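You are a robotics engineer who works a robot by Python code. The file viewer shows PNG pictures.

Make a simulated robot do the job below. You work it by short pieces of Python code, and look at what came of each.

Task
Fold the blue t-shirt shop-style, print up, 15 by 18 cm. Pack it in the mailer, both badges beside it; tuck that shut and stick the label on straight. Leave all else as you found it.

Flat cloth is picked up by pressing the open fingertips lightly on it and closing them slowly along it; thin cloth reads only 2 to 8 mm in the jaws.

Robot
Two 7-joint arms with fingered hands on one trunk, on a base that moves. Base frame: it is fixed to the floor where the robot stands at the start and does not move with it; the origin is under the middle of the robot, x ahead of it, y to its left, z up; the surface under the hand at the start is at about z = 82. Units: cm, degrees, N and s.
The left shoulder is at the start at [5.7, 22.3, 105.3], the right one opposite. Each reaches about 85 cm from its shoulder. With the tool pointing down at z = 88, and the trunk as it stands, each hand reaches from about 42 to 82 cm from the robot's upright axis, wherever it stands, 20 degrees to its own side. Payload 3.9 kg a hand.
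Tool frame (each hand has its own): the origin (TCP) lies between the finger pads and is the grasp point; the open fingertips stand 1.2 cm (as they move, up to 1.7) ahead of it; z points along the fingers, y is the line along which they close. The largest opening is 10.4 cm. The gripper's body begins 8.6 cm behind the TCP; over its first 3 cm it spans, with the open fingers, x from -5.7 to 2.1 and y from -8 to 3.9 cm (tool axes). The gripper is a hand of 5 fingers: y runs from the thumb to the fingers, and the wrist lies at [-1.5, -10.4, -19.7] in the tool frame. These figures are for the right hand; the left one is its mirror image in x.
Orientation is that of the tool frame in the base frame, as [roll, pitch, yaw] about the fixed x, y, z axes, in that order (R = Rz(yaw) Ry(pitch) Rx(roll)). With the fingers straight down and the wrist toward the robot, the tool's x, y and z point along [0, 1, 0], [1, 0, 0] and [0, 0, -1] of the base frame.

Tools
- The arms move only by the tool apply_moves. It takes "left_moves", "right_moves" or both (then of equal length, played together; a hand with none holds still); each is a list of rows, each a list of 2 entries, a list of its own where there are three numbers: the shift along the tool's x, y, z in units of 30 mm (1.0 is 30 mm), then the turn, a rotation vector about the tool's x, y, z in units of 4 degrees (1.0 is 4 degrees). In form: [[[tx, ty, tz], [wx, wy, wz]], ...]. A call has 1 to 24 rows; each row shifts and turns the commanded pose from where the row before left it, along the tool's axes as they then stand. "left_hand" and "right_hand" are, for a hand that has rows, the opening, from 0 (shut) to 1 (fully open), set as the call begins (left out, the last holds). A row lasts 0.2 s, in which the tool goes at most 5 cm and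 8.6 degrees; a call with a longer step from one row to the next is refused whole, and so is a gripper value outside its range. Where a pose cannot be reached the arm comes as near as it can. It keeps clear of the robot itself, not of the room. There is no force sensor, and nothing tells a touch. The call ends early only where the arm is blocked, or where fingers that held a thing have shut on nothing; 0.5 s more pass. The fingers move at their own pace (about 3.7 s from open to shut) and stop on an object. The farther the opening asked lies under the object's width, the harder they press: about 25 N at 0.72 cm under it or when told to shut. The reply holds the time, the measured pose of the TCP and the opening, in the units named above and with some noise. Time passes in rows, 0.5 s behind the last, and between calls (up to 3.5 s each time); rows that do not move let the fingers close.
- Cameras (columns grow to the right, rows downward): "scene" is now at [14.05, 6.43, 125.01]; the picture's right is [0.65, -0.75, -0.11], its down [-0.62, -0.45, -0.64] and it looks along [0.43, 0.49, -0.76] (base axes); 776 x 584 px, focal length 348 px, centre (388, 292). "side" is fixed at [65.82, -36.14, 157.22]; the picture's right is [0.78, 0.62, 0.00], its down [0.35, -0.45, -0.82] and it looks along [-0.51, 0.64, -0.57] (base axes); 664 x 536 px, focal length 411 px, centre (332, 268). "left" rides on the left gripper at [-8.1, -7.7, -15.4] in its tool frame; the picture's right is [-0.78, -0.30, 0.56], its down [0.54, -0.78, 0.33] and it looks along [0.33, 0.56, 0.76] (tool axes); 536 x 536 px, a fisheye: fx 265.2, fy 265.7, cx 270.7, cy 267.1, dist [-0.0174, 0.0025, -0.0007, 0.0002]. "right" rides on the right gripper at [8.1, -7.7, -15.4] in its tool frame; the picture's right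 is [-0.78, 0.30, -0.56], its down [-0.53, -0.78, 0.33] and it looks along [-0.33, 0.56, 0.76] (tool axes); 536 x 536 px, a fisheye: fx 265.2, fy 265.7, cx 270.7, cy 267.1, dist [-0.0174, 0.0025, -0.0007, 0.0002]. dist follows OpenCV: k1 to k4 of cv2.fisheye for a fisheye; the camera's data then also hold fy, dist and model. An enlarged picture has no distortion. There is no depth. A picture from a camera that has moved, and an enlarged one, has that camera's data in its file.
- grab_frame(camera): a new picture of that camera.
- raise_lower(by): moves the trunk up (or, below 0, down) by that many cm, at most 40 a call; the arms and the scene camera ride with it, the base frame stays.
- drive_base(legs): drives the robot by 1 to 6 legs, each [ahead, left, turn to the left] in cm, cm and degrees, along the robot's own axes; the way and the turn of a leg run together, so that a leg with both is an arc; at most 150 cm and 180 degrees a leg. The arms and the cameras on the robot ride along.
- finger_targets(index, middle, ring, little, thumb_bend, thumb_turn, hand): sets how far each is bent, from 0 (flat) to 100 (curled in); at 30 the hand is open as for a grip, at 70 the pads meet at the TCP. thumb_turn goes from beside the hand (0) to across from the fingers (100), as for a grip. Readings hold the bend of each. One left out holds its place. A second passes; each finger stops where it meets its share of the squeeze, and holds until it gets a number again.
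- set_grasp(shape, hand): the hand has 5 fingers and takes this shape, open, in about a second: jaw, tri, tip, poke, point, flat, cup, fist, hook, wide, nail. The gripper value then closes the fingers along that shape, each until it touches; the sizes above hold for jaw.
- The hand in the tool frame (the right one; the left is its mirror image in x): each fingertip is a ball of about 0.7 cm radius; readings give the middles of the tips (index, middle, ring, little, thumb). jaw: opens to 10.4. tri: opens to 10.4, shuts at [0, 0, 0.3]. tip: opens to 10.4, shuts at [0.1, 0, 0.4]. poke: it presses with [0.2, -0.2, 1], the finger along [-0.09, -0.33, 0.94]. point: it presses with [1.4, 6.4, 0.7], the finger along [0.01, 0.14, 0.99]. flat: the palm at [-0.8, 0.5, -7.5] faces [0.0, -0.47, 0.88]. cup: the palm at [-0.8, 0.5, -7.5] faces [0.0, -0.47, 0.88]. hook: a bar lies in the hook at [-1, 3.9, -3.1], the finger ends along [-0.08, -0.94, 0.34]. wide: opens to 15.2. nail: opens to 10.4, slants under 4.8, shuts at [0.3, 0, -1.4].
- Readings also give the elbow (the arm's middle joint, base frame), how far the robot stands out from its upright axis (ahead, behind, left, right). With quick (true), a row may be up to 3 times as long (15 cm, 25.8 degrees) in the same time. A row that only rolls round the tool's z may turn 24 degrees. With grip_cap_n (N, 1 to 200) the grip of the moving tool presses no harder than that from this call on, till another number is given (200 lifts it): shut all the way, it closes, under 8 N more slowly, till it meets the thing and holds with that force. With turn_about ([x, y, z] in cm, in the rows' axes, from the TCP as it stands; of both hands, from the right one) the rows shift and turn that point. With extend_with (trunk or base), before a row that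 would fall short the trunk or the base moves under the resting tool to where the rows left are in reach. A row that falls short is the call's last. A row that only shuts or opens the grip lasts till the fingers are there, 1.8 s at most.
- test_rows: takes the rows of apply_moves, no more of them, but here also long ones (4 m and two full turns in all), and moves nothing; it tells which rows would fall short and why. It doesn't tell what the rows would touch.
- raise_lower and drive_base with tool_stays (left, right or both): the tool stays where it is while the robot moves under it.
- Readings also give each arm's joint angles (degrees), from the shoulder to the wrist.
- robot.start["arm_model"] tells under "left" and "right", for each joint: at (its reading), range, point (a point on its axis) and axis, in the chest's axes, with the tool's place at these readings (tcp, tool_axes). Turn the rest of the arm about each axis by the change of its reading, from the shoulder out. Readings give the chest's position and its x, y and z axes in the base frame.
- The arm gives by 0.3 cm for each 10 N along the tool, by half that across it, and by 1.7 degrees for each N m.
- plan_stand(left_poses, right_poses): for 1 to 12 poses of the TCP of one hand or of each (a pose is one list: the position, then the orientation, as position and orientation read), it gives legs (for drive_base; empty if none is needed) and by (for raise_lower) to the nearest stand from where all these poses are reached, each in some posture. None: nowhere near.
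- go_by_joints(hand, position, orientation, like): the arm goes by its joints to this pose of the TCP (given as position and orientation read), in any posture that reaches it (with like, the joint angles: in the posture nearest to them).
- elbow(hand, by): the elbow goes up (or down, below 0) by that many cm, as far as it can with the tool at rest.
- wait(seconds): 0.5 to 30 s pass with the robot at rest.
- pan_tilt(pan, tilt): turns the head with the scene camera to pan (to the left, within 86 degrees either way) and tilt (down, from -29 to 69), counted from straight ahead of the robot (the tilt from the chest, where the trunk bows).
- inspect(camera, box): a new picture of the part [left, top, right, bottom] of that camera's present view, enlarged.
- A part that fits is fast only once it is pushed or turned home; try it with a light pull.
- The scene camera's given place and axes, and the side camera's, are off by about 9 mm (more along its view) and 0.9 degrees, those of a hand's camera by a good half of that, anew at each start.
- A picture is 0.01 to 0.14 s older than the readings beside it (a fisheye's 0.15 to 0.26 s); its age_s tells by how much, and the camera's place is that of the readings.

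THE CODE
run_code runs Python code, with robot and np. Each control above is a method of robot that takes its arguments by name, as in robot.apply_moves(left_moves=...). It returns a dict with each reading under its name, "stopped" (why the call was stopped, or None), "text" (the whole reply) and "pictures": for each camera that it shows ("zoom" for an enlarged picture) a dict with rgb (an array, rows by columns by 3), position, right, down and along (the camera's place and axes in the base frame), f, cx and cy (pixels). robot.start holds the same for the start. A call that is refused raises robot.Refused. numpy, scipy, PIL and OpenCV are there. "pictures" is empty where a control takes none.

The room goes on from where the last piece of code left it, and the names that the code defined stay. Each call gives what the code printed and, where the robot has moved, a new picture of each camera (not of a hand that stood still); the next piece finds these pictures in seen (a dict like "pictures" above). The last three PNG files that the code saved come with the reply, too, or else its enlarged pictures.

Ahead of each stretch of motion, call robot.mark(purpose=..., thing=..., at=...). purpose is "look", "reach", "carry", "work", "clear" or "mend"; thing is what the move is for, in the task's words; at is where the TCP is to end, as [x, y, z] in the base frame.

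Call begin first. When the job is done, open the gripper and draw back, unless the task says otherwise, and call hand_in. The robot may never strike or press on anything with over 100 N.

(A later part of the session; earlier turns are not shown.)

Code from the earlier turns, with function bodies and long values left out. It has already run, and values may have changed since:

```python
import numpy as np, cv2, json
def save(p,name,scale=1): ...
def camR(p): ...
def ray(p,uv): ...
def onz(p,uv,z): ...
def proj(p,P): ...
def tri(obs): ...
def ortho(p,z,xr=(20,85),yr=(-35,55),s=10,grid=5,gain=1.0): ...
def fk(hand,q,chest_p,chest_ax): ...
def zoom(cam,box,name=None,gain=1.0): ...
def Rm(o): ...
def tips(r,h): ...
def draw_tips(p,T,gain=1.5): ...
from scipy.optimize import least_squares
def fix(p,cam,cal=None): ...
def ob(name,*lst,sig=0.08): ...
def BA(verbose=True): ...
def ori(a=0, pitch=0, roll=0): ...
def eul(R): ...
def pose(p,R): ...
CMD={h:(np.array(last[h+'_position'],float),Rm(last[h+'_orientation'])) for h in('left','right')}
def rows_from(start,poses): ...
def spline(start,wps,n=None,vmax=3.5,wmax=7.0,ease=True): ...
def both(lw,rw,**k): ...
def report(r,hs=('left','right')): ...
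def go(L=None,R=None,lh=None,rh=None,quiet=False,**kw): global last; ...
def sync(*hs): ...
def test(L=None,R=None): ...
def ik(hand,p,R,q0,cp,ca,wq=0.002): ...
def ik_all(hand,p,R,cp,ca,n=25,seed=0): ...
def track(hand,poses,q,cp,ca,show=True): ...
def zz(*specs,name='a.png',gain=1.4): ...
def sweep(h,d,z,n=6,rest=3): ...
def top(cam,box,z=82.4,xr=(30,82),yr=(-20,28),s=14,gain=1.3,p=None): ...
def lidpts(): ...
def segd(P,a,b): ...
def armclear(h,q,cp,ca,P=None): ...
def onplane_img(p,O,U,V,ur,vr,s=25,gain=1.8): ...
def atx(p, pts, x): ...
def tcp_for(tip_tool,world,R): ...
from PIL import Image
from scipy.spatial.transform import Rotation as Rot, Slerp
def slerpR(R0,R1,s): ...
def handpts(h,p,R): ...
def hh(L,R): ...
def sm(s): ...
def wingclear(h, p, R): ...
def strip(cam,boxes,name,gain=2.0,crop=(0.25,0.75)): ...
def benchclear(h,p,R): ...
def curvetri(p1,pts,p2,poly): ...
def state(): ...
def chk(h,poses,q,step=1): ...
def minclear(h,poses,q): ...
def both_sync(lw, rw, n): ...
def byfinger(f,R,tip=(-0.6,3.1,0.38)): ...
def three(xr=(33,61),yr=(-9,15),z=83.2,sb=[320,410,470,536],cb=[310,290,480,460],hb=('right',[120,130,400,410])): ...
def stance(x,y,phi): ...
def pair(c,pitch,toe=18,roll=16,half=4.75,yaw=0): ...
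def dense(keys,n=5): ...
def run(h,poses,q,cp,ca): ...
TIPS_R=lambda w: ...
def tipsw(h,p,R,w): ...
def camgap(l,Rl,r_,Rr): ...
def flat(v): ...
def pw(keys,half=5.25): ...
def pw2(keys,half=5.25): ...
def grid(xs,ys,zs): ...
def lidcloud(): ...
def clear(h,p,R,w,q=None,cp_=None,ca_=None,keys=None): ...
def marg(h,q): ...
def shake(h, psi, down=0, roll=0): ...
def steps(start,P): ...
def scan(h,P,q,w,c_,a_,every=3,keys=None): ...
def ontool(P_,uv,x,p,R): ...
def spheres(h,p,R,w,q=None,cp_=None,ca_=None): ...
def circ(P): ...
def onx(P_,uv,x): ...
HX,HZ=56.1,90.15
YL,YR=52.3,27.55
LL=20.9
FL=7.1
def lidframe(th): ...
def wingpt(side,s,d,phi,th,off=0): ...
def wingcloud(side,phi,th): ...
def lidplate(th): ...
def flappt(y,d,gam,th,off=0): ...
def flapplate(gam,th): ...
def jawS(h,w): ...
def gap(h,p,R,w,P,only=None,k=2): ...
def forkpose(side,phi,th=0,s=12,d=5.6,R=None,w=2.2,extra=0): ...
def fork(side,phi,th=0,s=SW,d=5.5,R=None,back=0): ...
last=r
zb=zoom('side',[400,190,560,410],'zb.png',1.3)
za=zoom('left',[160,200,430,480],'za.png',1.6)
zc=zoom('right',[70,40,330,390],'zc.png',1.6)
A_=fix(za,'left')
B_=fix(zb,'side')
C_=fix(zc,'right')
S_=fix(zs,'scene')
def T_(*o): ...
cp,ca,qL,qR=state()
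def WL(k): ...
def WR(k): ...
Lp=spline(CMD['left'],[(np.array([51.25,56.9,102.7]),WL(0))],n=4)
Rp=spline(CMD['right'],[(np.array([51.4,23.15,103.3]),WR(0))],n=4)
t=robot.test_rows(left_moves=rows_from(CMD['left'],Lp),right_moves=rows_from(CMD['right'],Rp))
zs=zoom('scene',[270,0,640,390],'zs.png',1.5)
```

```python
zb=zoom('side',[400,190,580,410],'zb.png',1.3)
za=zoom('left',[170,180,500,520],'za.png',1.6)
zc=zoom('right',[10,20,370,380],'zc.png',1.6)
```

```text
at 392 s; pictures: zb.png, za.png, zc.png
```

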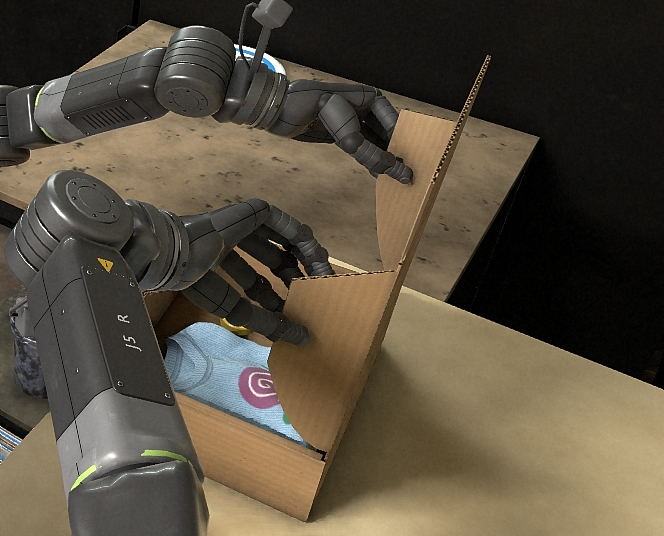

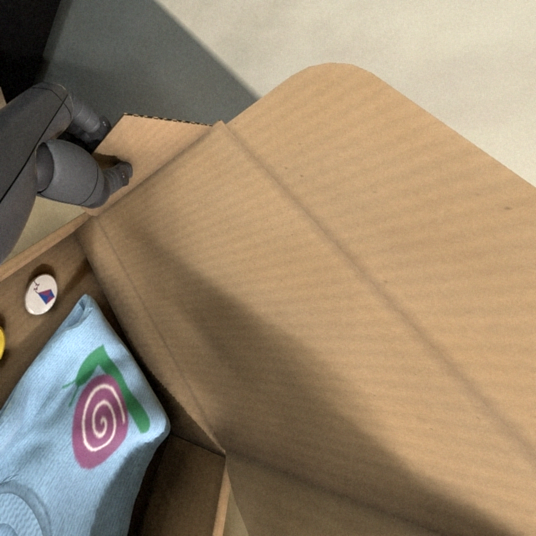

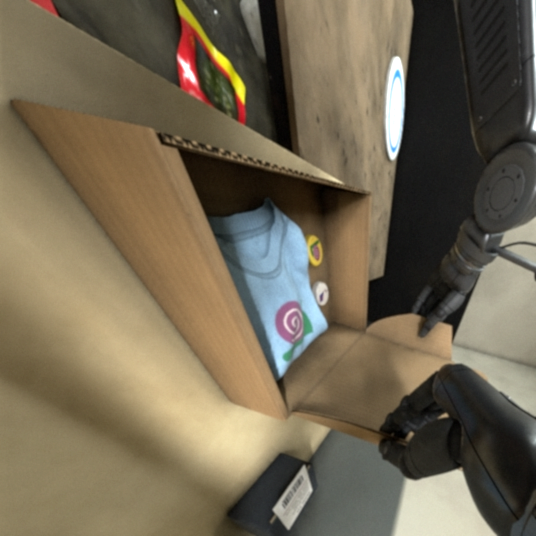

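```python
from PIL import ImageDraw
C0=np.array([45.5,39.95,0])
BX=dict(dx=0.,dy=0.,yaw=0.,th=0.,pl=60.,pr=60.,gam=0.)
def Rz(a): return Rot.from_euler('z',a,degrees=True).as_matrix()
def W_(P,b=None):
    b=b or BX; return (np.array(P,float)-C0)@Rz(b['yaw']).T+C0+[b['dx'],b['dy'],0]
def B2_(P,b=None):
    b=b or BX; return (np.array(P,float)-C0-[b['dx'],b['dy'],0])@Rz(b['yaw'])+C0
def mpts(b):
    u,n=lidframe(b['th']); H=np.array([HX,0,HZ])
    M=dict(FRb=(34.8,26.6,82.15),FRt=(34.75,26.6,90.15),FLt=(34.75,53.3,90.15),FLb=(34.8,53.3,82.15),BRb=(56.25,26.6,82.2),BRt=(56.2,26.6,90.15),BLt=(56.2,53.3,90.15),BLb=(56.25,53.3,82.2),
      HL=H+[0,YL,0],HR=H+[0,YR,0],LCL=H+[0,52.2,0]+LL*u,LCR=H+[0,27.75,0]+LL*u,
      FTL=flappt(52.0,FL,b['gam'],b['th']),FTR=flappt(27.9,FL,b['gam'],b['th']))
    for side,k,ph in (('left','L',b['pl']),('right','R',b['pr'])):
        for nm,(s,d) in dict(a=(0,0),b=(2,2.7),c=(5.4,5),d=(8.8,6.7),t=(17.6,6.75),i=(20.05,0)).items(): M['W'+k+nm]=wingpt(side,s,d,ph,b['th'])
    return {k:W_(v,b) for k,v in M.items()}
EDG=[('FRb','FRt'),('FRt','FLt'),('FLt','FLb'),('FRb','FLb'),('FRb','BRb'),('BRb','BRt'),('FRt','BRt'),('FLt','BLt'),('HL','HR'),('HL','LCL'),('HR','LCR'),('LCL','LCR'),('LCL','FTL'),('LCR','FTR'),('FTL','FTR')]+[('W'+k+a,'W'+k+c) for k in 'LR' for a,c in ('ab','bc','cd','dt','ti')]
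def fitbox(obs,free,b=None):
    b=dict(b or BX)
    def f(x):
        c=dict(b); c.update(zip(free,x)); M=mpts(c)
        return np.concatenate([(np.array(proj(P_,M[k])).ravel()[:2]-uv)*np.linalg.norm(M[k]-P_['position'])/P_['f'] for P_,k,uv in obs])
    s=least_squares(f,[b[k] for k in free],loss='soft_l1',f_scale=0.2); b.update(zip(free,s.x))
    print({k:round(float(v),2) for k,v in b.items()}); print([(o[1],round(float(e),2)) for o,e in zip(obs,np.linalg.norm(f(s.x).reshape(-1,2),axis=1))])
    return b
def overlay(z,cam,b=None,name='o.png',gain=1.5,extra=()):
    P_=fix(z,cam); im=Image.fromarray(np.clip(z['rgb']*gain,0,255).astype('uint8')); d=ImageDraw.Draw(im); M=mpts(b or BX)
    for a,c in EDG: d.line([tuple(np.array(proj(P_,M[k])).ravel()[:2]) for k in (a,c)],fill=(0,255,0))
    for p in extra:
        u,v=np.array(proj(P_,np.array(p,float))).ravel()[:2]; d.ellipse([u-3,v-3,u+3,v+3],outline=(255,0,0))
    im.save(name)
A_=fix(za,'left');B_=fix(zb,'side');C_=fix(zc,'right');S_=fix(zs,'scene')
obs=[(B_,'BRb',(308,521)),(B_,'WRt',(292,280)),(B_,'WLt',(400,110)),(B_,'LCR',(401,264)),(A_,'WLt',(125,114)),(A_,'LCL',(222,121)),(C_,'FRb',(12,100)),(C_,'FRt',(155,129)),(C_,'BRb',(232,402)),(C_,'FLt',(371,192)),(C_,'WLt',(452,324)),
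 (S_,'FLt',(130,392)),(S_,'FRt',(337,540)),(S_,'WLt',(207,142)),(S_,'LCL',(279,99)),(S_,'LCR',(537,166)),(S_,'BRt',(474,397))]
BX=fitbox(obs,['dx','dy','yaw','th','pl','pr'])
overlay(zb,'side',name='o1.png',gain=1.2);overlay(zs,'scene',name='o2.png')
for h in ('left','right'):
    p,R=CMD[h]; tips_=np.array(last[h+'_position'])+np.array(last[h+'_fingertips'])@R.T
    print(h,B2_(tips_).round(2).tolist())
```

```text
{'dx': -1.51, 'dy': -1.16, 'yaw': 5.1, 'th': -2.49, 'pl': 56.05, 'pr': 72.72, 'gam': 0.0}
[('BRb', 0.28), ('WRt', 0.1), ('WLt', 0.12), ('LCR', 0.07), ('WLt', 0.35), ('LCL', 0.22), ('FRb', 0.1), ('FRt', 0.11), ('BRb', 0.09), ('FLt', 0.08), ('WLt', 0.51), ('FLt', 0.25), ('FRt', 0.29), ('WLt', 0.4), ('LCL', 0.25), ('LCR', 0.04), ('BRt', 0.14)]
left [[54.34, 54.78, 103.19], [53.73, 55.1, 101.57], [53.16, 56.17, 100.19], [51.75, 57.32, 99.24], [53.53, 53.65, 102.75]]
right [[51.4, 26.56, 102.79], [52.13, 26.92, 104.38], [52.43, 28.74, 105.88], [52.42, 27.65, 107.8], [51.89, 25.28, 103.36]]
at 392 s; pictures: o1.png, o2.png
```

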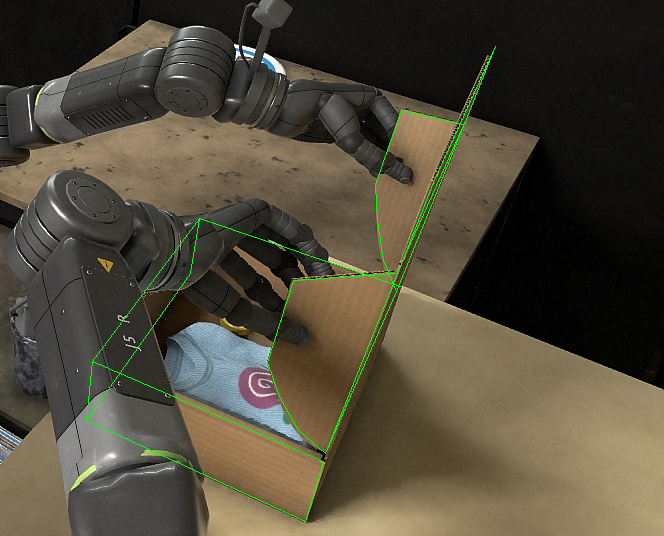

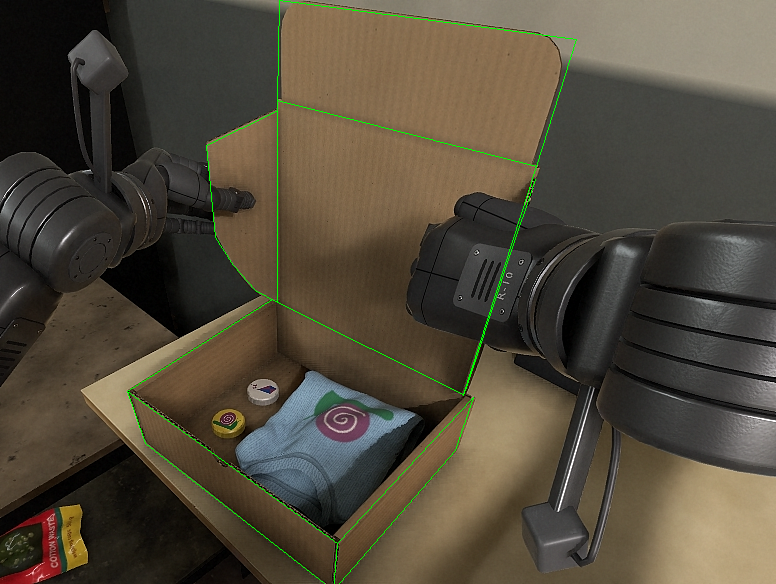

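```python
def wingcoords(side,P,b):
    ph=b['pl' if side=='left' else 'pr']; o=wingpt(side,0,0,ph,b['th'])
    M=np.column_stack([wingpt(side,1,0,ph,b['th'])-o,wingpt(side,0,1,ph,b['th'])-o,wingpt(side,0,0,ph,b['th'],1)-o])
    return np.linalg.solve(M,B2_(P,b)-o)
def wingworld(side,c,b): return W_(wingpt(side,c[0],c[1],b['pl' if side=='left' else 'pr'],b['th'],c[2]),b)
def pivot(h):
    t=np.array(last[h+'_fingertips']); return ((t[0]*0.65+t[1]*0.35)+t[4])/2
def lerpb(a,b,k): return {n:a[n]*(1-k)+b[n]*k for n in a}
cp,ca,qL,qR=state()
piv={h:pivot(h) for h in CMD}; wc={h:wingcoords(h,CMD[h][0]+CMD[h][1]@piv[h],BX) for h in CMD}
print(piv,wc)
B1=dict(BX,dx=-0.8,dy=-1.2,yaw=5,th=0,pl=122,pr=122)
RL1=shake('left',7,20); RR1=ori(93,0,-60)
Lp=[];Rp=[]
for k in sm(np.linspace(0,1,11)[1:]) if False else [0.05,0.14,0.25,0.37,0.5,0.63,0.75,0.86,0.95,1.0]:
    b=lerpb(BX,B1,k)
    for h,P,R1_ in (('left',Lp,RL1),('right',Rp,RR1)):
        R=slerpR(CMD[h][1],R1_,k); P.append((wingworld(h,wc[h],b)-R@piv[h],R))
for h,P,q in (('left',Lp,qL),('right',Rp,qR)):
    for i,(p,R) in enumerate(P):
        q,e=ik(h,p,R,q,cp,ca)
    print(h,p.round(1),round(e,2),q.round(0),gap(h,p,R,0.3,W_(lidplate(0),B1),k=3),fk(h,q,cp,ca)[2][[3,5]].round(0).tolist())
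print(hh(Lp,Rp),steps(CMD['left'],Lp),steps(CMD['right'],Rp))
t=robot.test_rows(left_moves=rows_from(CMD['left'],Lp),right_moves=rows_from(CMD['right'],Rp)); print(t['text'])
```

```text
{'left': array([-0.042  , -0.31425,  0.27475]), 'right': array([ 0.00525, -0.69825,  0.18575])} {'left': array([12.38342231,  3.11275892, -0.0801307 ]), 'right': array([12.85433346,  5.09485112,  0.10239457])}
left [ 51.4  50.3 102.6] 0.0 [ 69.  19. -44. 104.   0. -83. 126.] [('ix00', 1.5), ('th00', 1.7), ('ix01', 1.8)] [[10.0, 45.0, 90.0], [34.0, 38.0, 108.0]]
right [ 51.6  30.2 103.1] 0.0 [113.  27. -85. 120.  39. -93.  17.] [('ri00', 2.2), ('ri01', 2.5), ('li00', 2.5)] [[56.0, -4.0, 112.0], [36.0, 19.0, 114.0]]
[19.1 17.9 16.5 14.9 13.2 11.1  9.2  7.5  6.2  5.4] (np.float64(0.5), np.float64(2.9)) (np.float64(0.6), np.float64(1.7))
every row is in reach
left fingertips at the last pose, as now bent (base frame): [[51.9, 50.8, 103.0], [51.2, 50.9, 101.4], [50.3, 51.4, 99.9], [48.5, 51.9, 98.9], [51.7, 49.4, 102.5]]
right fingertips at the last pose, as now bent (base frame): [[51.6, 30.2, 102.5], [52.3, 30.5, 104.0], [52.8, 32.2, 105.6], [52.6, 31.1, 107.4], [51.9, 28.9, 103.0]]
at 392 s; pictures: scene, side
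```

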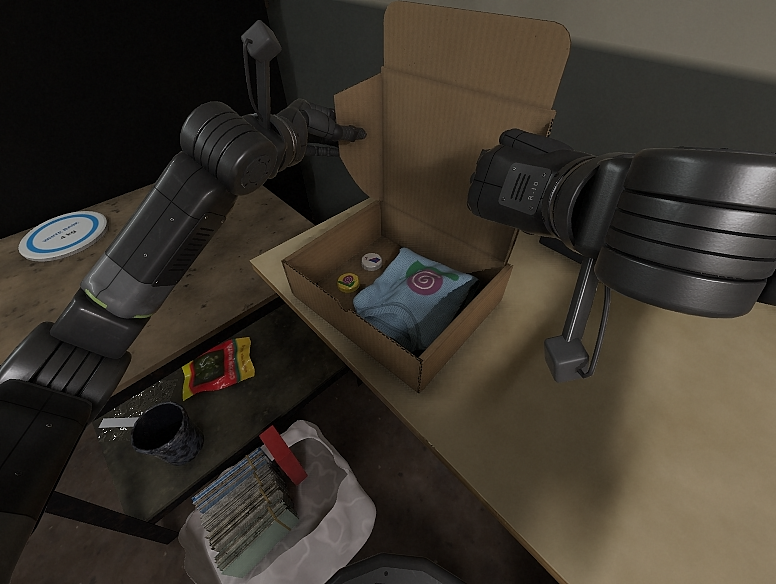

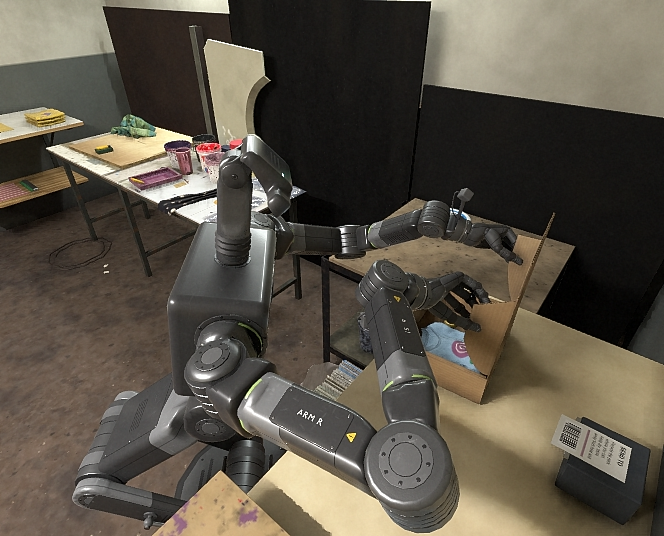

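```python
robot.mark(purpose='work',thing='mailer',at=Rp[-1][0].round(1).tolist())
r=go(L=Lp,R=Rp,grip_cap_n=14)
zs=zoom('scene',[270,0,640,390],'zs.png',1.5)
zb=zoom('side',[400,190,580,410],'zb.png',1.3)
overlay(zb,'side',B1,name='o1.png',gain=1.2);overlay(zs,'scene',B1,name='o2.png')
```

```text
t 394.1 stopped: None
  left [ 51.14  50.56 102.72] err [-0.3   0.24  0.13] [ 0.3 -0.5  0.2] open 0.12 bend [70.0, 71.0, 70.0, 65.0, 67.0, 100.0] elbow [10.0, 45.6, 90.5] q [69.2, 19.2, -44.4, 104.1, 0.0, -83.0, 126.3]
     tips [[51.6, 50.93, 103.09], [51.06, 50.87, 101.61], [50.04, 51.17, 100.1], [48.31, 51.98, 99.17], [51.47, 49.59, 102.73]]
  right [ 51.53  30.06 103.35] err [-0.03 -0.17  0.25] [ 0.2 -0.2 -0.7] open 0.27 bend [71.0, 72.0, 63.0, 71.0, 62.0, 100.0] elbow [55.8, -3.6, 111.9] q [112.4, 27.0, -84.5, 120.1, 38.6, -93.8, 16.6]
     tips [[51.41, 29.93, 102.67], [52.13, 30.07, 104.23], [52.78, 31.86, 105.89], [52.55, 30.68, 107.56], [51.67, 28.51, 103.11]]
at 394 s; pictures: scene, right, left, side, zb.png, o1.png, o2.png
```

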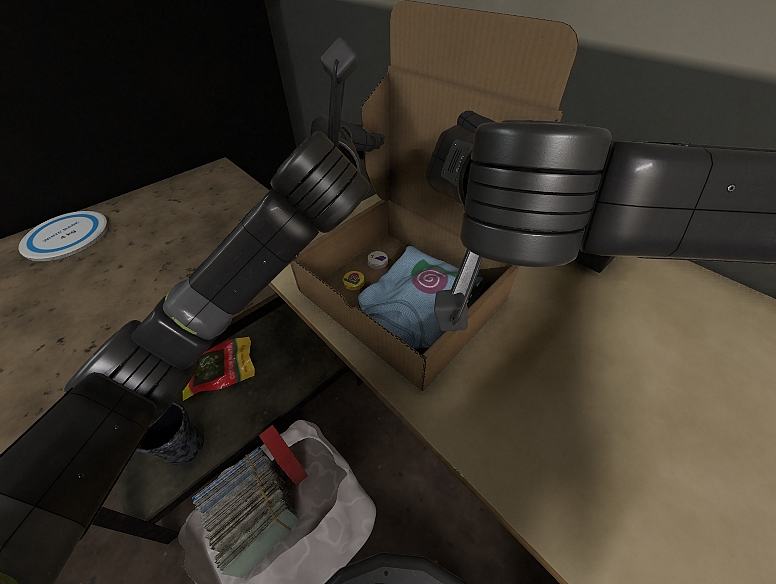

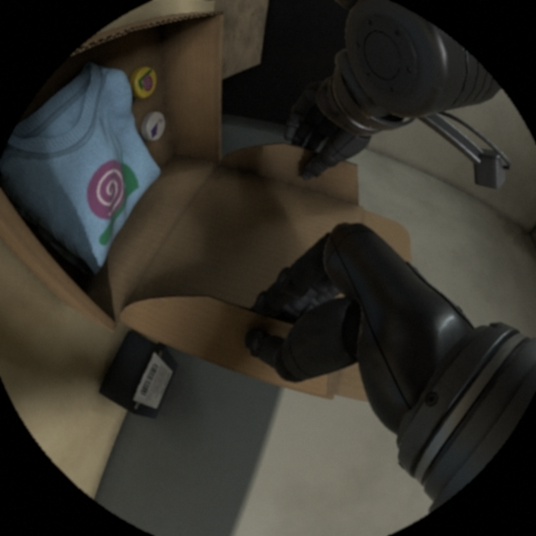

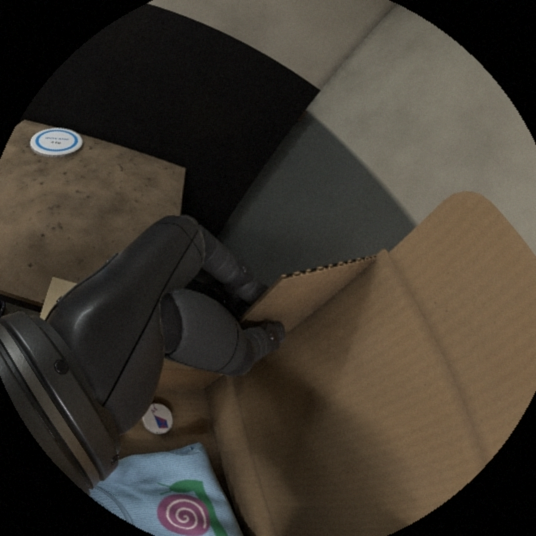

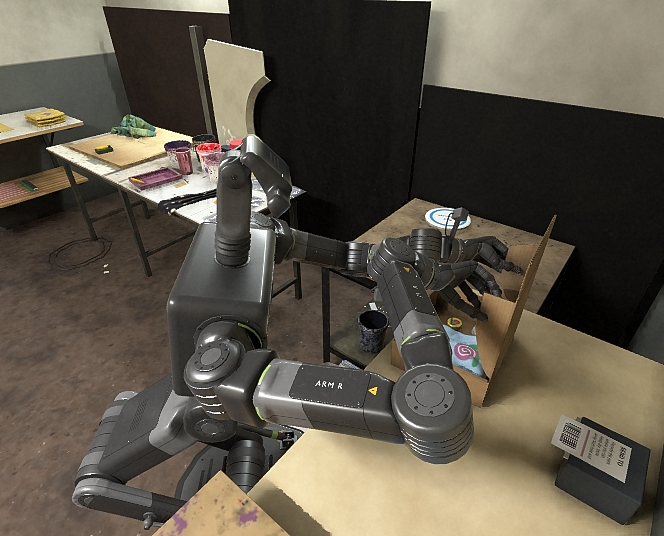

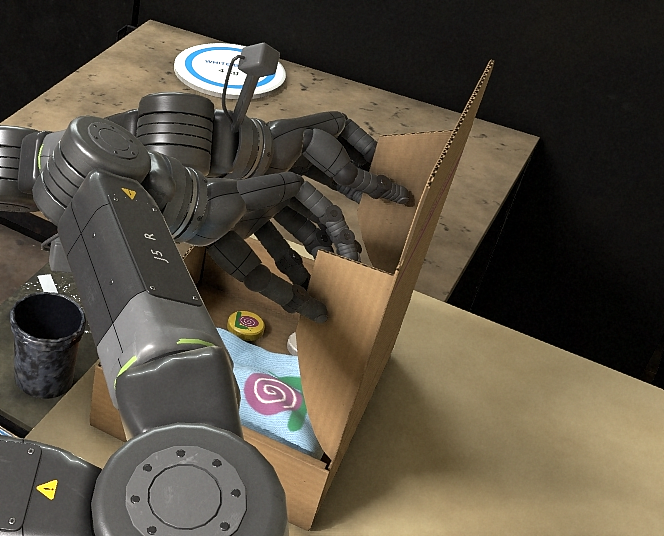

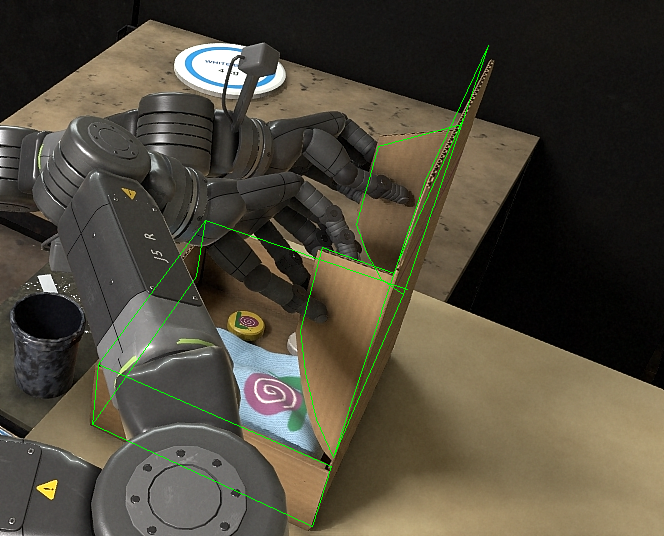

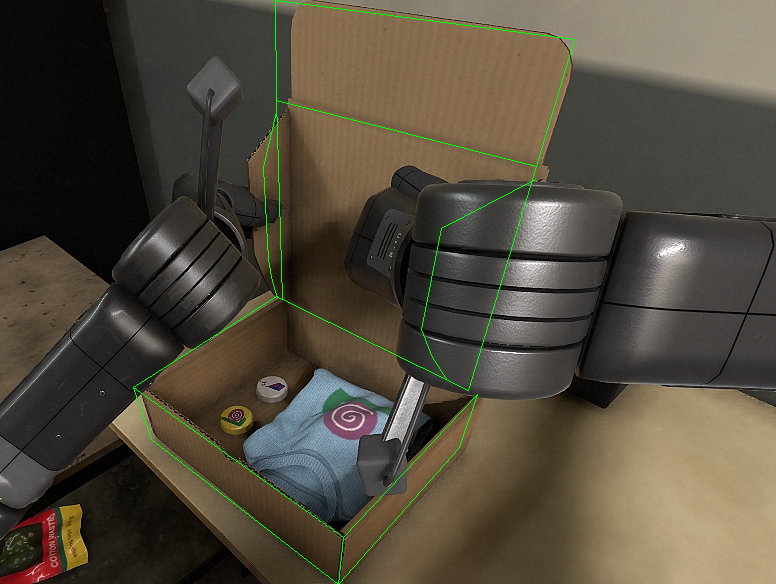

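```python
za=zoom('left',[170,180,500,520],'za.png',1.6)
zc=zoom('right',[40,0,440,420],'zc.png',1.6)
```

```text
at 394 s; pictures: za.png, zc.png
```

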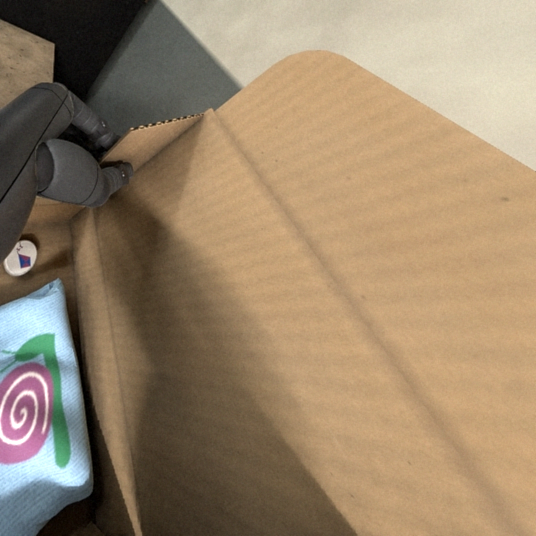

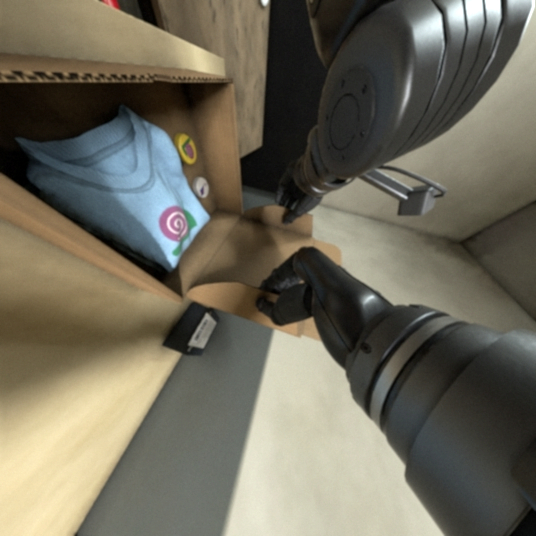

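```python
A_=fix(za,'left');B_=fix(zb,'side');C_=fix(zc,'right');S_=fix(zs,'scene')
obs=[(B_,'BRb',(311,530)),(B_,'FRb',(91,425)),(B_,'WRt',(318,252)),(B_,'WLt',(376,136)),(B_,'LCR',(400,268)),(A_,'WLt',(130,130)),(A_,'LCL',(210,108)),(C_,'FLt',(233,79)),(C_,'LCR',(302,337)),
 (S_,'FLt',(143,392)),(S_,'FRt',(344,538)),(S_,'WLt',(247,161)),(S_,'LCL',(289,98)),(S_,'LCR',(547,167))]
BX=fitbox(obs,['dx','dy','yaw','th','pl','pr'],B1)
for h in CMD:
    p=np.array(last[h+'_position']); R=CMD[h][1]
    print(h,wingcoords(h,p+R@pivot(h),BX).round(2),[wingcoords(h,p+R@np.array(t),BX).round(1).tolist() for t in last[h+'_fingertips']])
```

```text
{'dx': -0.51, 'dy': -1.57, 'yaw': 3.79, 'th': -0.71, 'pl': 100.88, 'pr': 117.14, 'gam': 0.0}
[('BRb', 0.14), ('FRb', 0.02), ('WRt', 0.14), ('WLt', 0.6), ('LCR', 0.08), ('WLt', 0.06), ('LCL', 0.06), ('FLt', 0.06), ('LCR', 0.13), ('FLt', 0.83), ('FRt', 0.1), ('WLt', 0.14), ('LCL', 0.24), ('LCR', 0.05)]
left [12.46  3.65 -0.25] [[12.9, 3.3, 0.4], [11.4, 3.9, 0.4], [9.9, 4.8, 1.0], [9.0, 6.2, 2.2], [12.5, 3.8, -0.9]]
right [12.96  5.48 -0.38] [[12.5, 6.0, -0.9], [14.0, 5.4, -1.3], [15.7, 5.5, -3.2], [17.4, 5.3, -2.1], [12.9, 5.2, 0.3]]
at 394 s; pictures: none, as the robot has not moved
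```

```python
robot.mark(purpose='work',thing='mailer',at=CMD['right'][0].round(1).tolist())
r=go(L=[CMD['left']],R=[CMD['right']],lh=0.6,rh=0.6)
zs=zoom('scene',[270,0,640,390],'zs.png',1.5)
zb=zoom('side',[400,190,580,410],'zb.png',1.3)
za=zoom('left',[170,180,500,520],'za.png',1.6)
```

```text
t 397.3 stopped: None
  left [ 51.34  50.36 102.57] err [-0.1   0.04 -0.02] [ 0.1 -0.1  0.2] open 6.27 bend [46.0, 46.0, 46.0, 45.0, 46.0, 100.0] elbow [10.2, 45.5, 90.5] q [69.3, 18.8, -44.5, 104.1, -0.2, -83.5, 126.2]
     tips [[51.47, 54.24, 102.99], [50.9, 54.18, 101.41], [49.91, 54.04, 100.04], [48.3, 54.11, 99.0], [52.1, 46.5, 102.4]]
  right [ 51.51  30.3  103.09] err [-0.05  0.07 -0.01] [ 0.  -0.   0.2] open 6.54 bend [46.0, 46.0, 46.0, 47.0, 44.0, 99.0] elbow [55.8, -3.6, 111.8] q [112.2, 27.2, -84.6, 120.2, 38.6, -93.0, 16.2]
     tips [[51.32, 34.11, 102.41], [52.2, 34.2, 103.85], [52.65, 34.3, 105.49], [52.32, 34.48, 107.52], [52.01, 25.95, 103.07]]
at 397 s; pictures: scene, right, left, side, zs.png, zb.png, za.png
```

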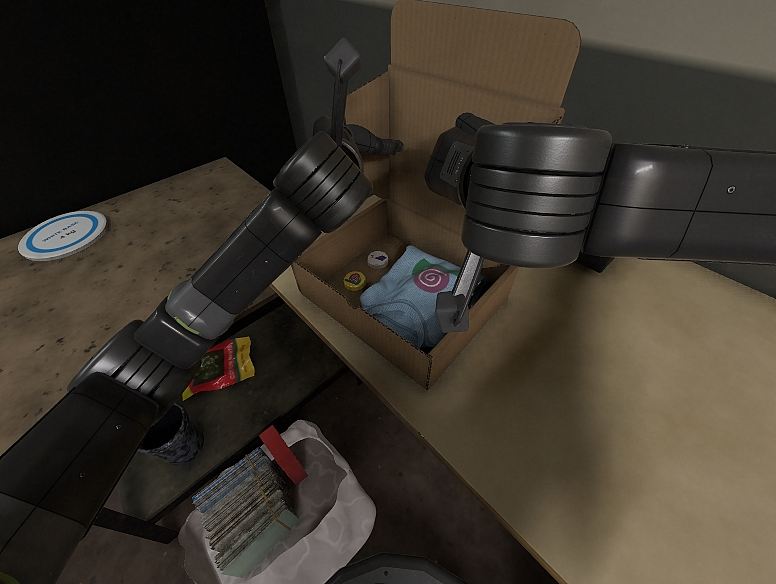

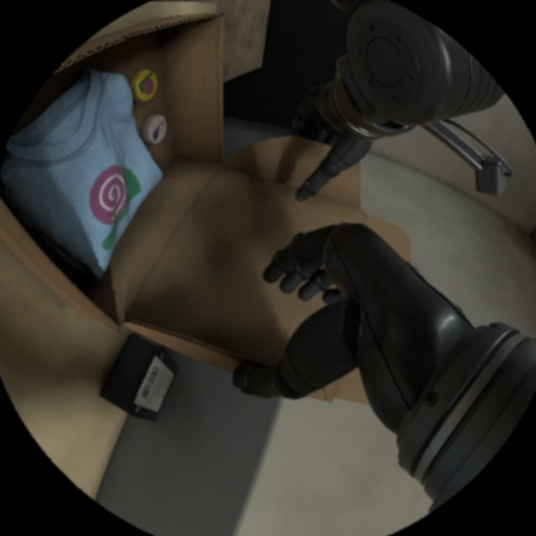

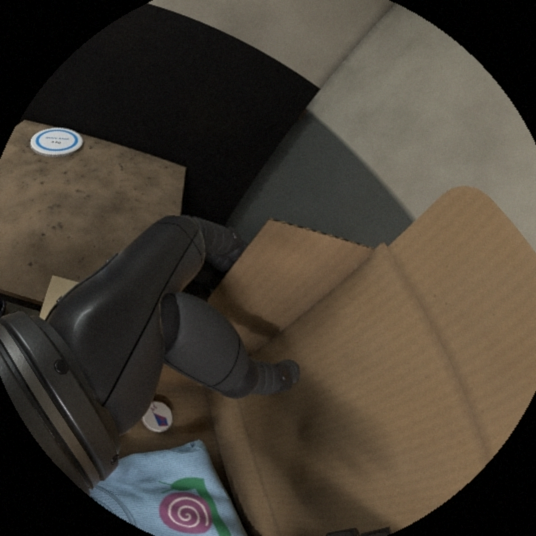

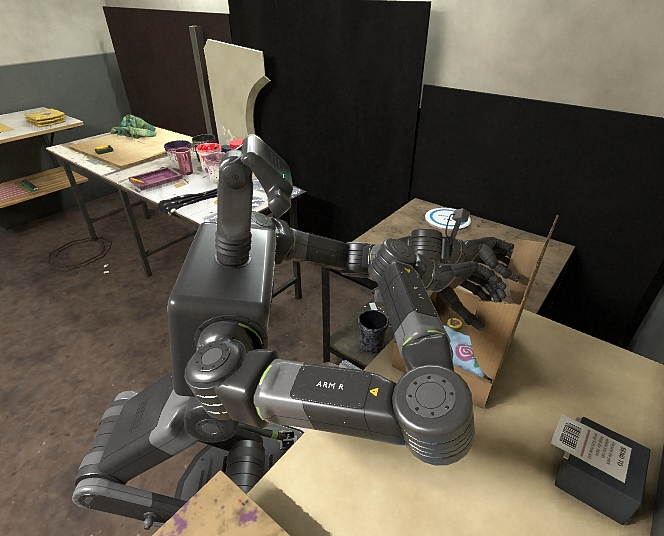

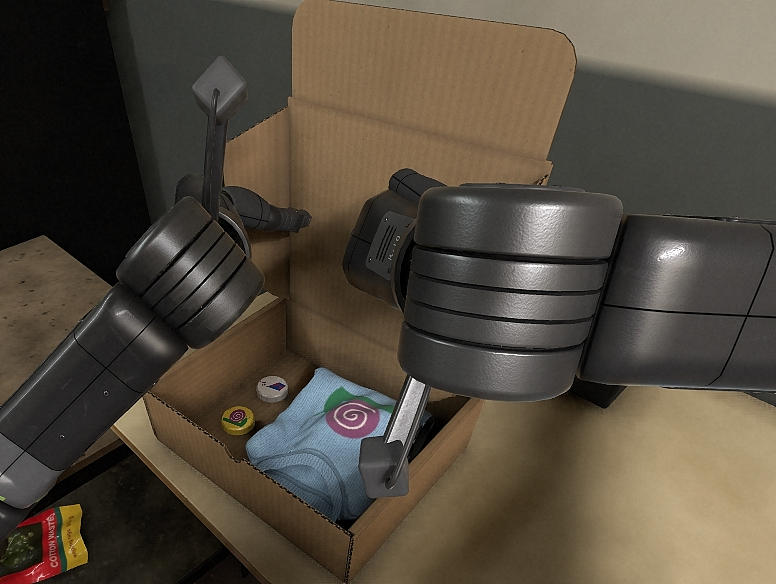

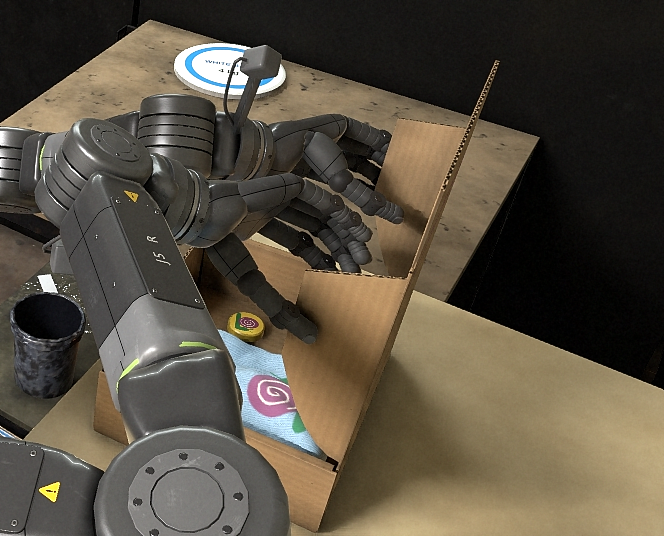

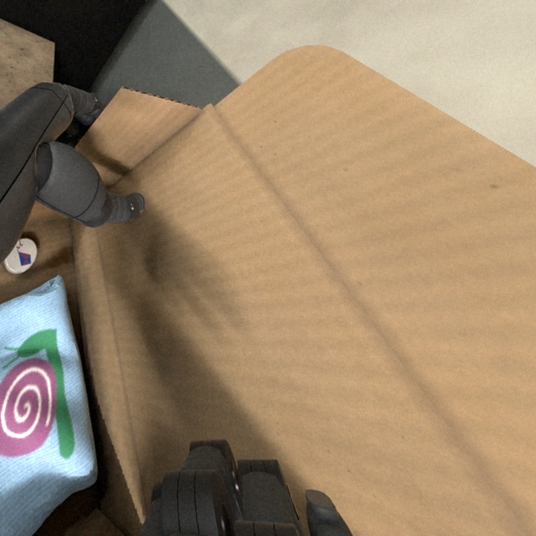

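```python
A_=fix(za,'left');B_=fix(zb,'side');S_=fix(zs,'scene')
obs=[(B_,'BRb',(319,531)),(B_,'FRb',(95,430)),(B_,'WRt',(305,269)),(B_,'WLt',(398,119)),(B_,'LCR',(411,273)),(A_,'WLt',(122,88)),(A_,'LCL',(213,104)),
 (S_,'FRt',(352,536)),(S_,'LCL',(290,97)),(S_,'LCR',(552,163))]
BX=fitbox(obs,['dx','dy','yaw','th','pl','pr'],BX)
for h in CMD:
    p=np.array(last[h+'_position']); R=CMD[h][1]
    print(h,[wingcoords(h,p+R@np.array(t),BX).round(1).tolist() for t in last[h+'_fingertips']])
    print(gap(h,p,R,6.4,W_(wingcloud(h,BX['pl' if h=='left' else 'pr'],BX['th'])),k=3))
zc=zoom('right',[200,320,300,420],'zc.png',2.2)
zd=zoom('left',[190,200,290,310],'zd.png',2.2)
```

```text
{'dx': -0.17, 'dy': -1.61, 'yaw': 4.81, 'th': -1.29, 'pl': 67.48, 'pr': 93.72, 'gam': 0.0}
[('BRb', 0.28), ('FRb', 0.07), ('WRt', 0.26), ('WLt', 0.27), ('LCR', 0.09), ('WLt', 0.22), ('LCL', 0.28), ('FRt', 0.07), ('LCL', 0.15), ('LCR', 0.11)]
left [[12.8, 4.3, 1.4], [11.2, 4.8, 1.2], [9.8, 5.7, 0.8], [8.7, 7.2, 0.4], [12.2, 1.4, -5.7]]
[('li00', -0.3), ('ri00', 0.0), ('ri01', 0.1)]
right [[12.1, 5.7, -7.3], [13.6, 4.9, -7.4], [15.3, 4.5, -7.5], [17.3, 4.8, -7.7], [12.8, 5.2, 0.8]]
[('th00', -0.5), ('th01', -0.4), ('th02', -0.3)]
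at 397 s; pictures: zc.png, zd.png
```

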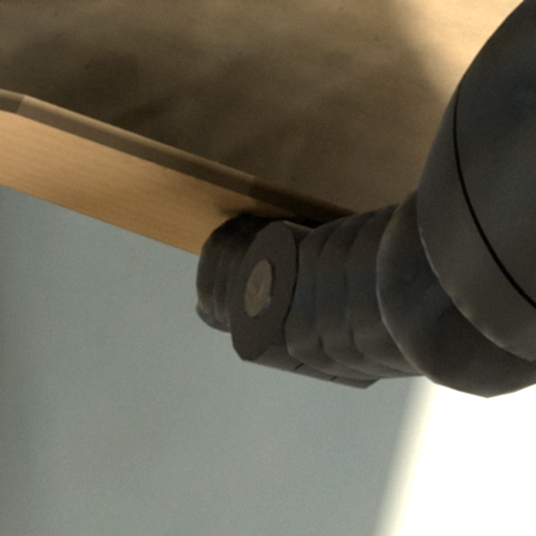

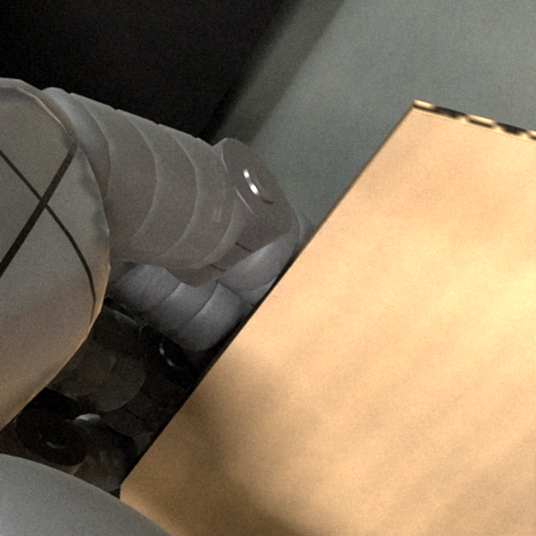

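```python
bt=dict(BX,pl=64,pr=86)
RLn=shake('left',-8,20); RRn=ori(100,0,-60)
pLn=wingworld('left',(12.5,5.3,0),bt)-RLn@np.array([0,0,0.33]); pRn=wingworld('right',(12.8,5.3,0),bt)-RRn@np.array([0,0,0.33])
print(pLn,pRn)
Lp=spline(CMD['left'],[(pLn,RLn)],n=4);Rp=spline(CMD['right'],[(pRn,RRn)],n=4)
t=robot.test_rows(left_moves=rows_from(CMD['left'],Lp),right_moves=rows_from(CMD['right'],Rp)); assert 'every row' in t['text'],t['text']
robot.mark(purpose='reach',thing='mailer',at=pRn.round(1).tolist())
r=go(L=Lp,R=Rp,lh=0.45,rh=0.45)
zs=zoom('scene',[270,0,640,390],'zs.png',1.5)
zb=zoom('side',[400,190,580,410],'zb.png',1.3)
za=zoom('left',[170,180,500,520],'za.png',1.6)
```

```text
[ 49.88984368  53.51752659 102.86686325] [ 51.70252755  26.03504068 103.23069665]
t 399.2 stopped: None
  left [ 49.72  53.56 102.89] err [-0.17  0.04  0.02] [-0.1  0.1  0.1] open 4.62 bend [53.0, 52.0, 52.0, 51.0, 54.0, 100.0] elbow [4.4, 48.5, 91.4] q [68.4, 30.1, -39.1, 102.6, 21.4, -64.9, 114.0]
     tips [[50.74, 56.4, 103.3], [50.05, 56.54, 101.67], [49.25, 56.74, 100.33], [47.66, 57.26, 99.39], [49.54, 50.42, 102.78]]
  right [ 51.68  26.06 103.22] err [-0.02  0.02 -0.01] [0.1 0.  0.1] open 4.65 bend [52.0, 52.0, 52.0, 52.0, 51.0, 100.0] elbow [57.2, -9.8, 111.3] q [112.4, 38.4, -82.7, 130.4, 41.4, -86.5, 12.3]
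     tips [[51.21, 29.02, 102.43], [52.03, 29.22, 103.92], [52.53, 29.4, 105.65], [52.2, 29.55, 107.5], [52.51, 22.9, 103.06]]
at 399 s; pictures: scene, right, left, side, zs.png, zb.png, za.png
```

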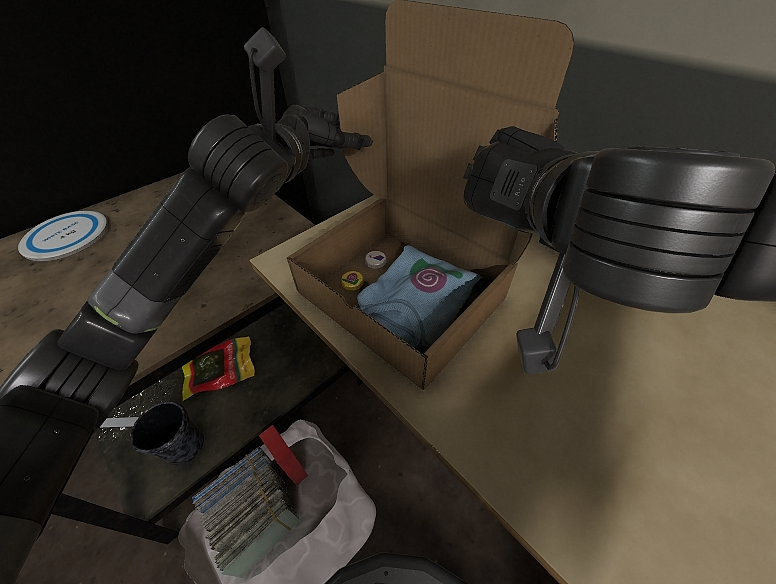

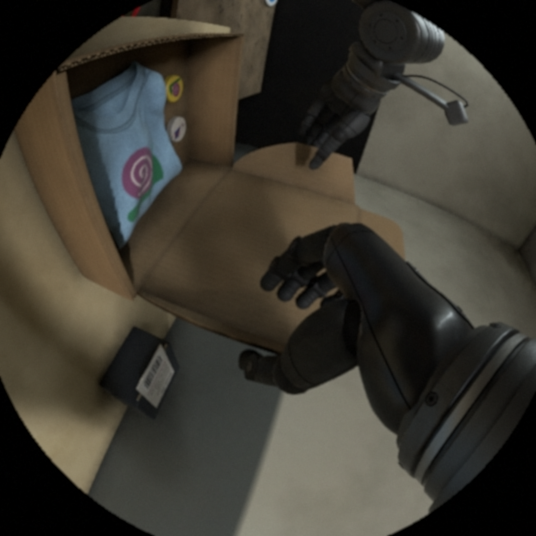

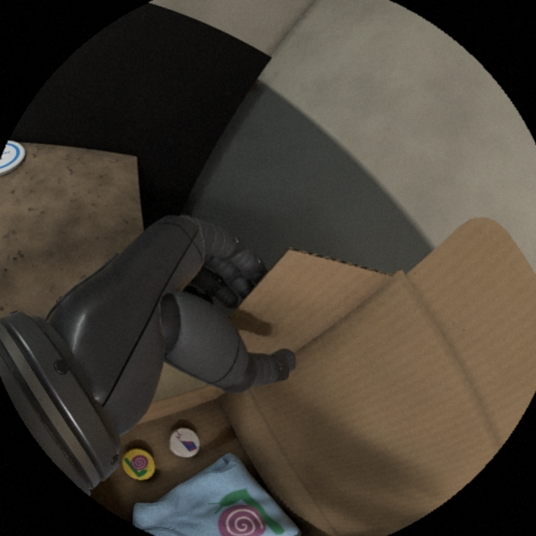

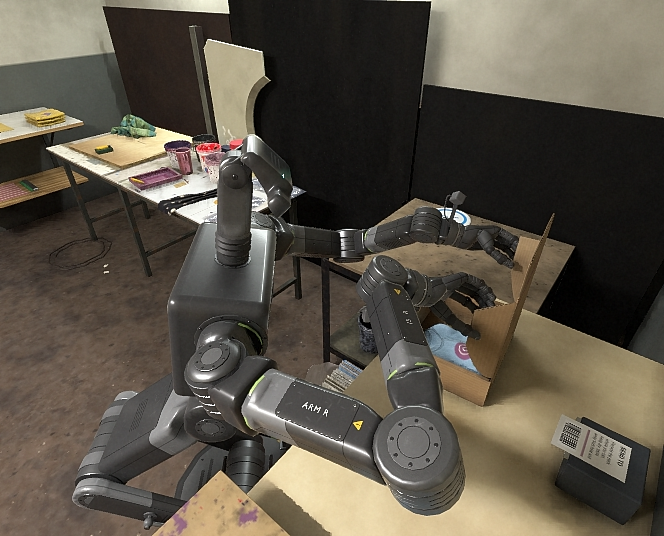

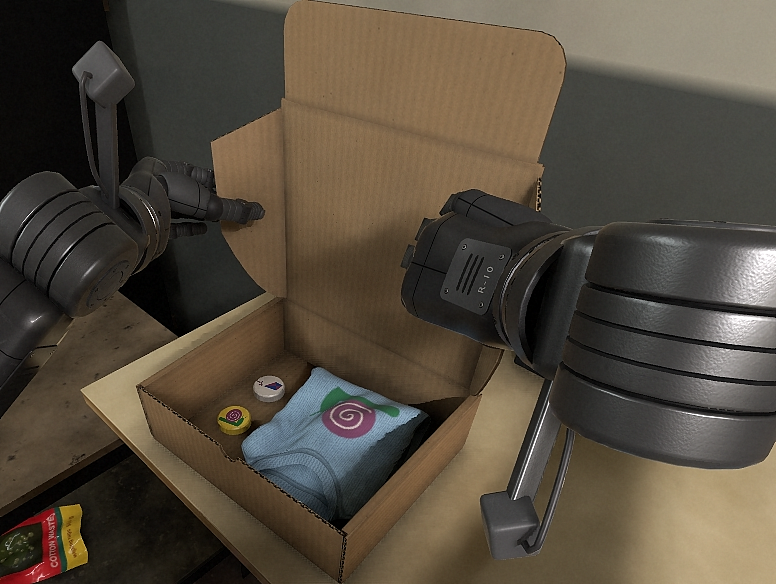

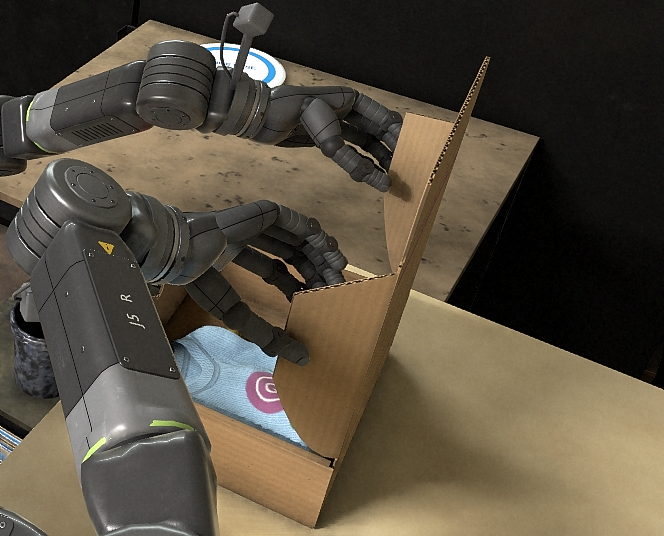

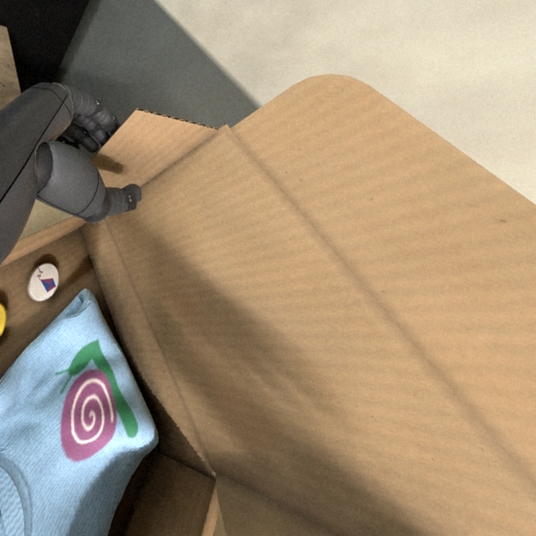

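```python
A_=fix(za,'left');B_=fix(zb,'side');S_=fix(zs,'scene')
obs=[(B_,'BRb',(316,528)),(B_,'WRt',(294,293)),(B_,'WLt',(406,114)),(B_,'LCR',(396,272)),(A_,'WLt',(135,109)),(A_,'LCL',(227,124)),
 (S_,'FRt',(344,534)),(S_,'FLt',(137,387)),(S_,'WLt',(211,142)),(S_,'LCL',(283,98)),(S_,'LCR',(543,165))]
BX=fitbox(obs,['dx','dy','yaw','th','pl','pr'],BX)
for h in CMD:
    p=np.array(last[h+'_position']); R=CMD[h][1]
    print(h,[wingcoords(h,p+R@np.array(t),BX).round(1).tolist() for t in last[h+'_fingertips']])
    print(gap(h,p,R,4.6,W_(wingcloud(h,BX['pl' if h=='left' else 'pr'],BX['th'])),k=3))
zc=zoom('right',[200,310,300,410],'zc.png',2.2)
zd=zoom('left',[190,220,290,330],'zd.png',2.2)
ze=zoom('side',[445,290,495,350],'ze.png',1.6)
```

```text
{'dx': -0.49, 'dy': -1.28, 'yaw': 4.55, 'th': -0.19, 'pl': 52.17, 'pr': 64.84, 'gam': 0.0}
[('BRb', 0.2), ('WRt', 0.02), ('WLt', 0.28), ('LCR', 0.64), ('WLt', 0.2), ('LCL', 0.16), ('FRt', 0.25), ('FLt', 0.17), ('WLt', 0.3), ('LCL', 0.18), ('LCR', 0.12)]
left [[13.1, 5.8, 1.7], [11.5, 6.4, 1.4], [10.2, 7.2, 1.2], [9.2, 8.8, 0.7], [12.6, 3.5, -4.0]]
[('ri00', 0.3), ('mi00', 0.6), ('mi01', 0.8)]
right [[12.3, 3.8, -4.3], [13.8, 2.9, -4.1], [15.5, 2.4, -4.0], [17.3, 2.6, -4.3], [12.9, 5.7, 1.7]]
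[('th02', 0.5), ('th01', 0.5), ('th00', 0.5)]
at 399 s; pictures: zc.png, zd.png, ze.png
```

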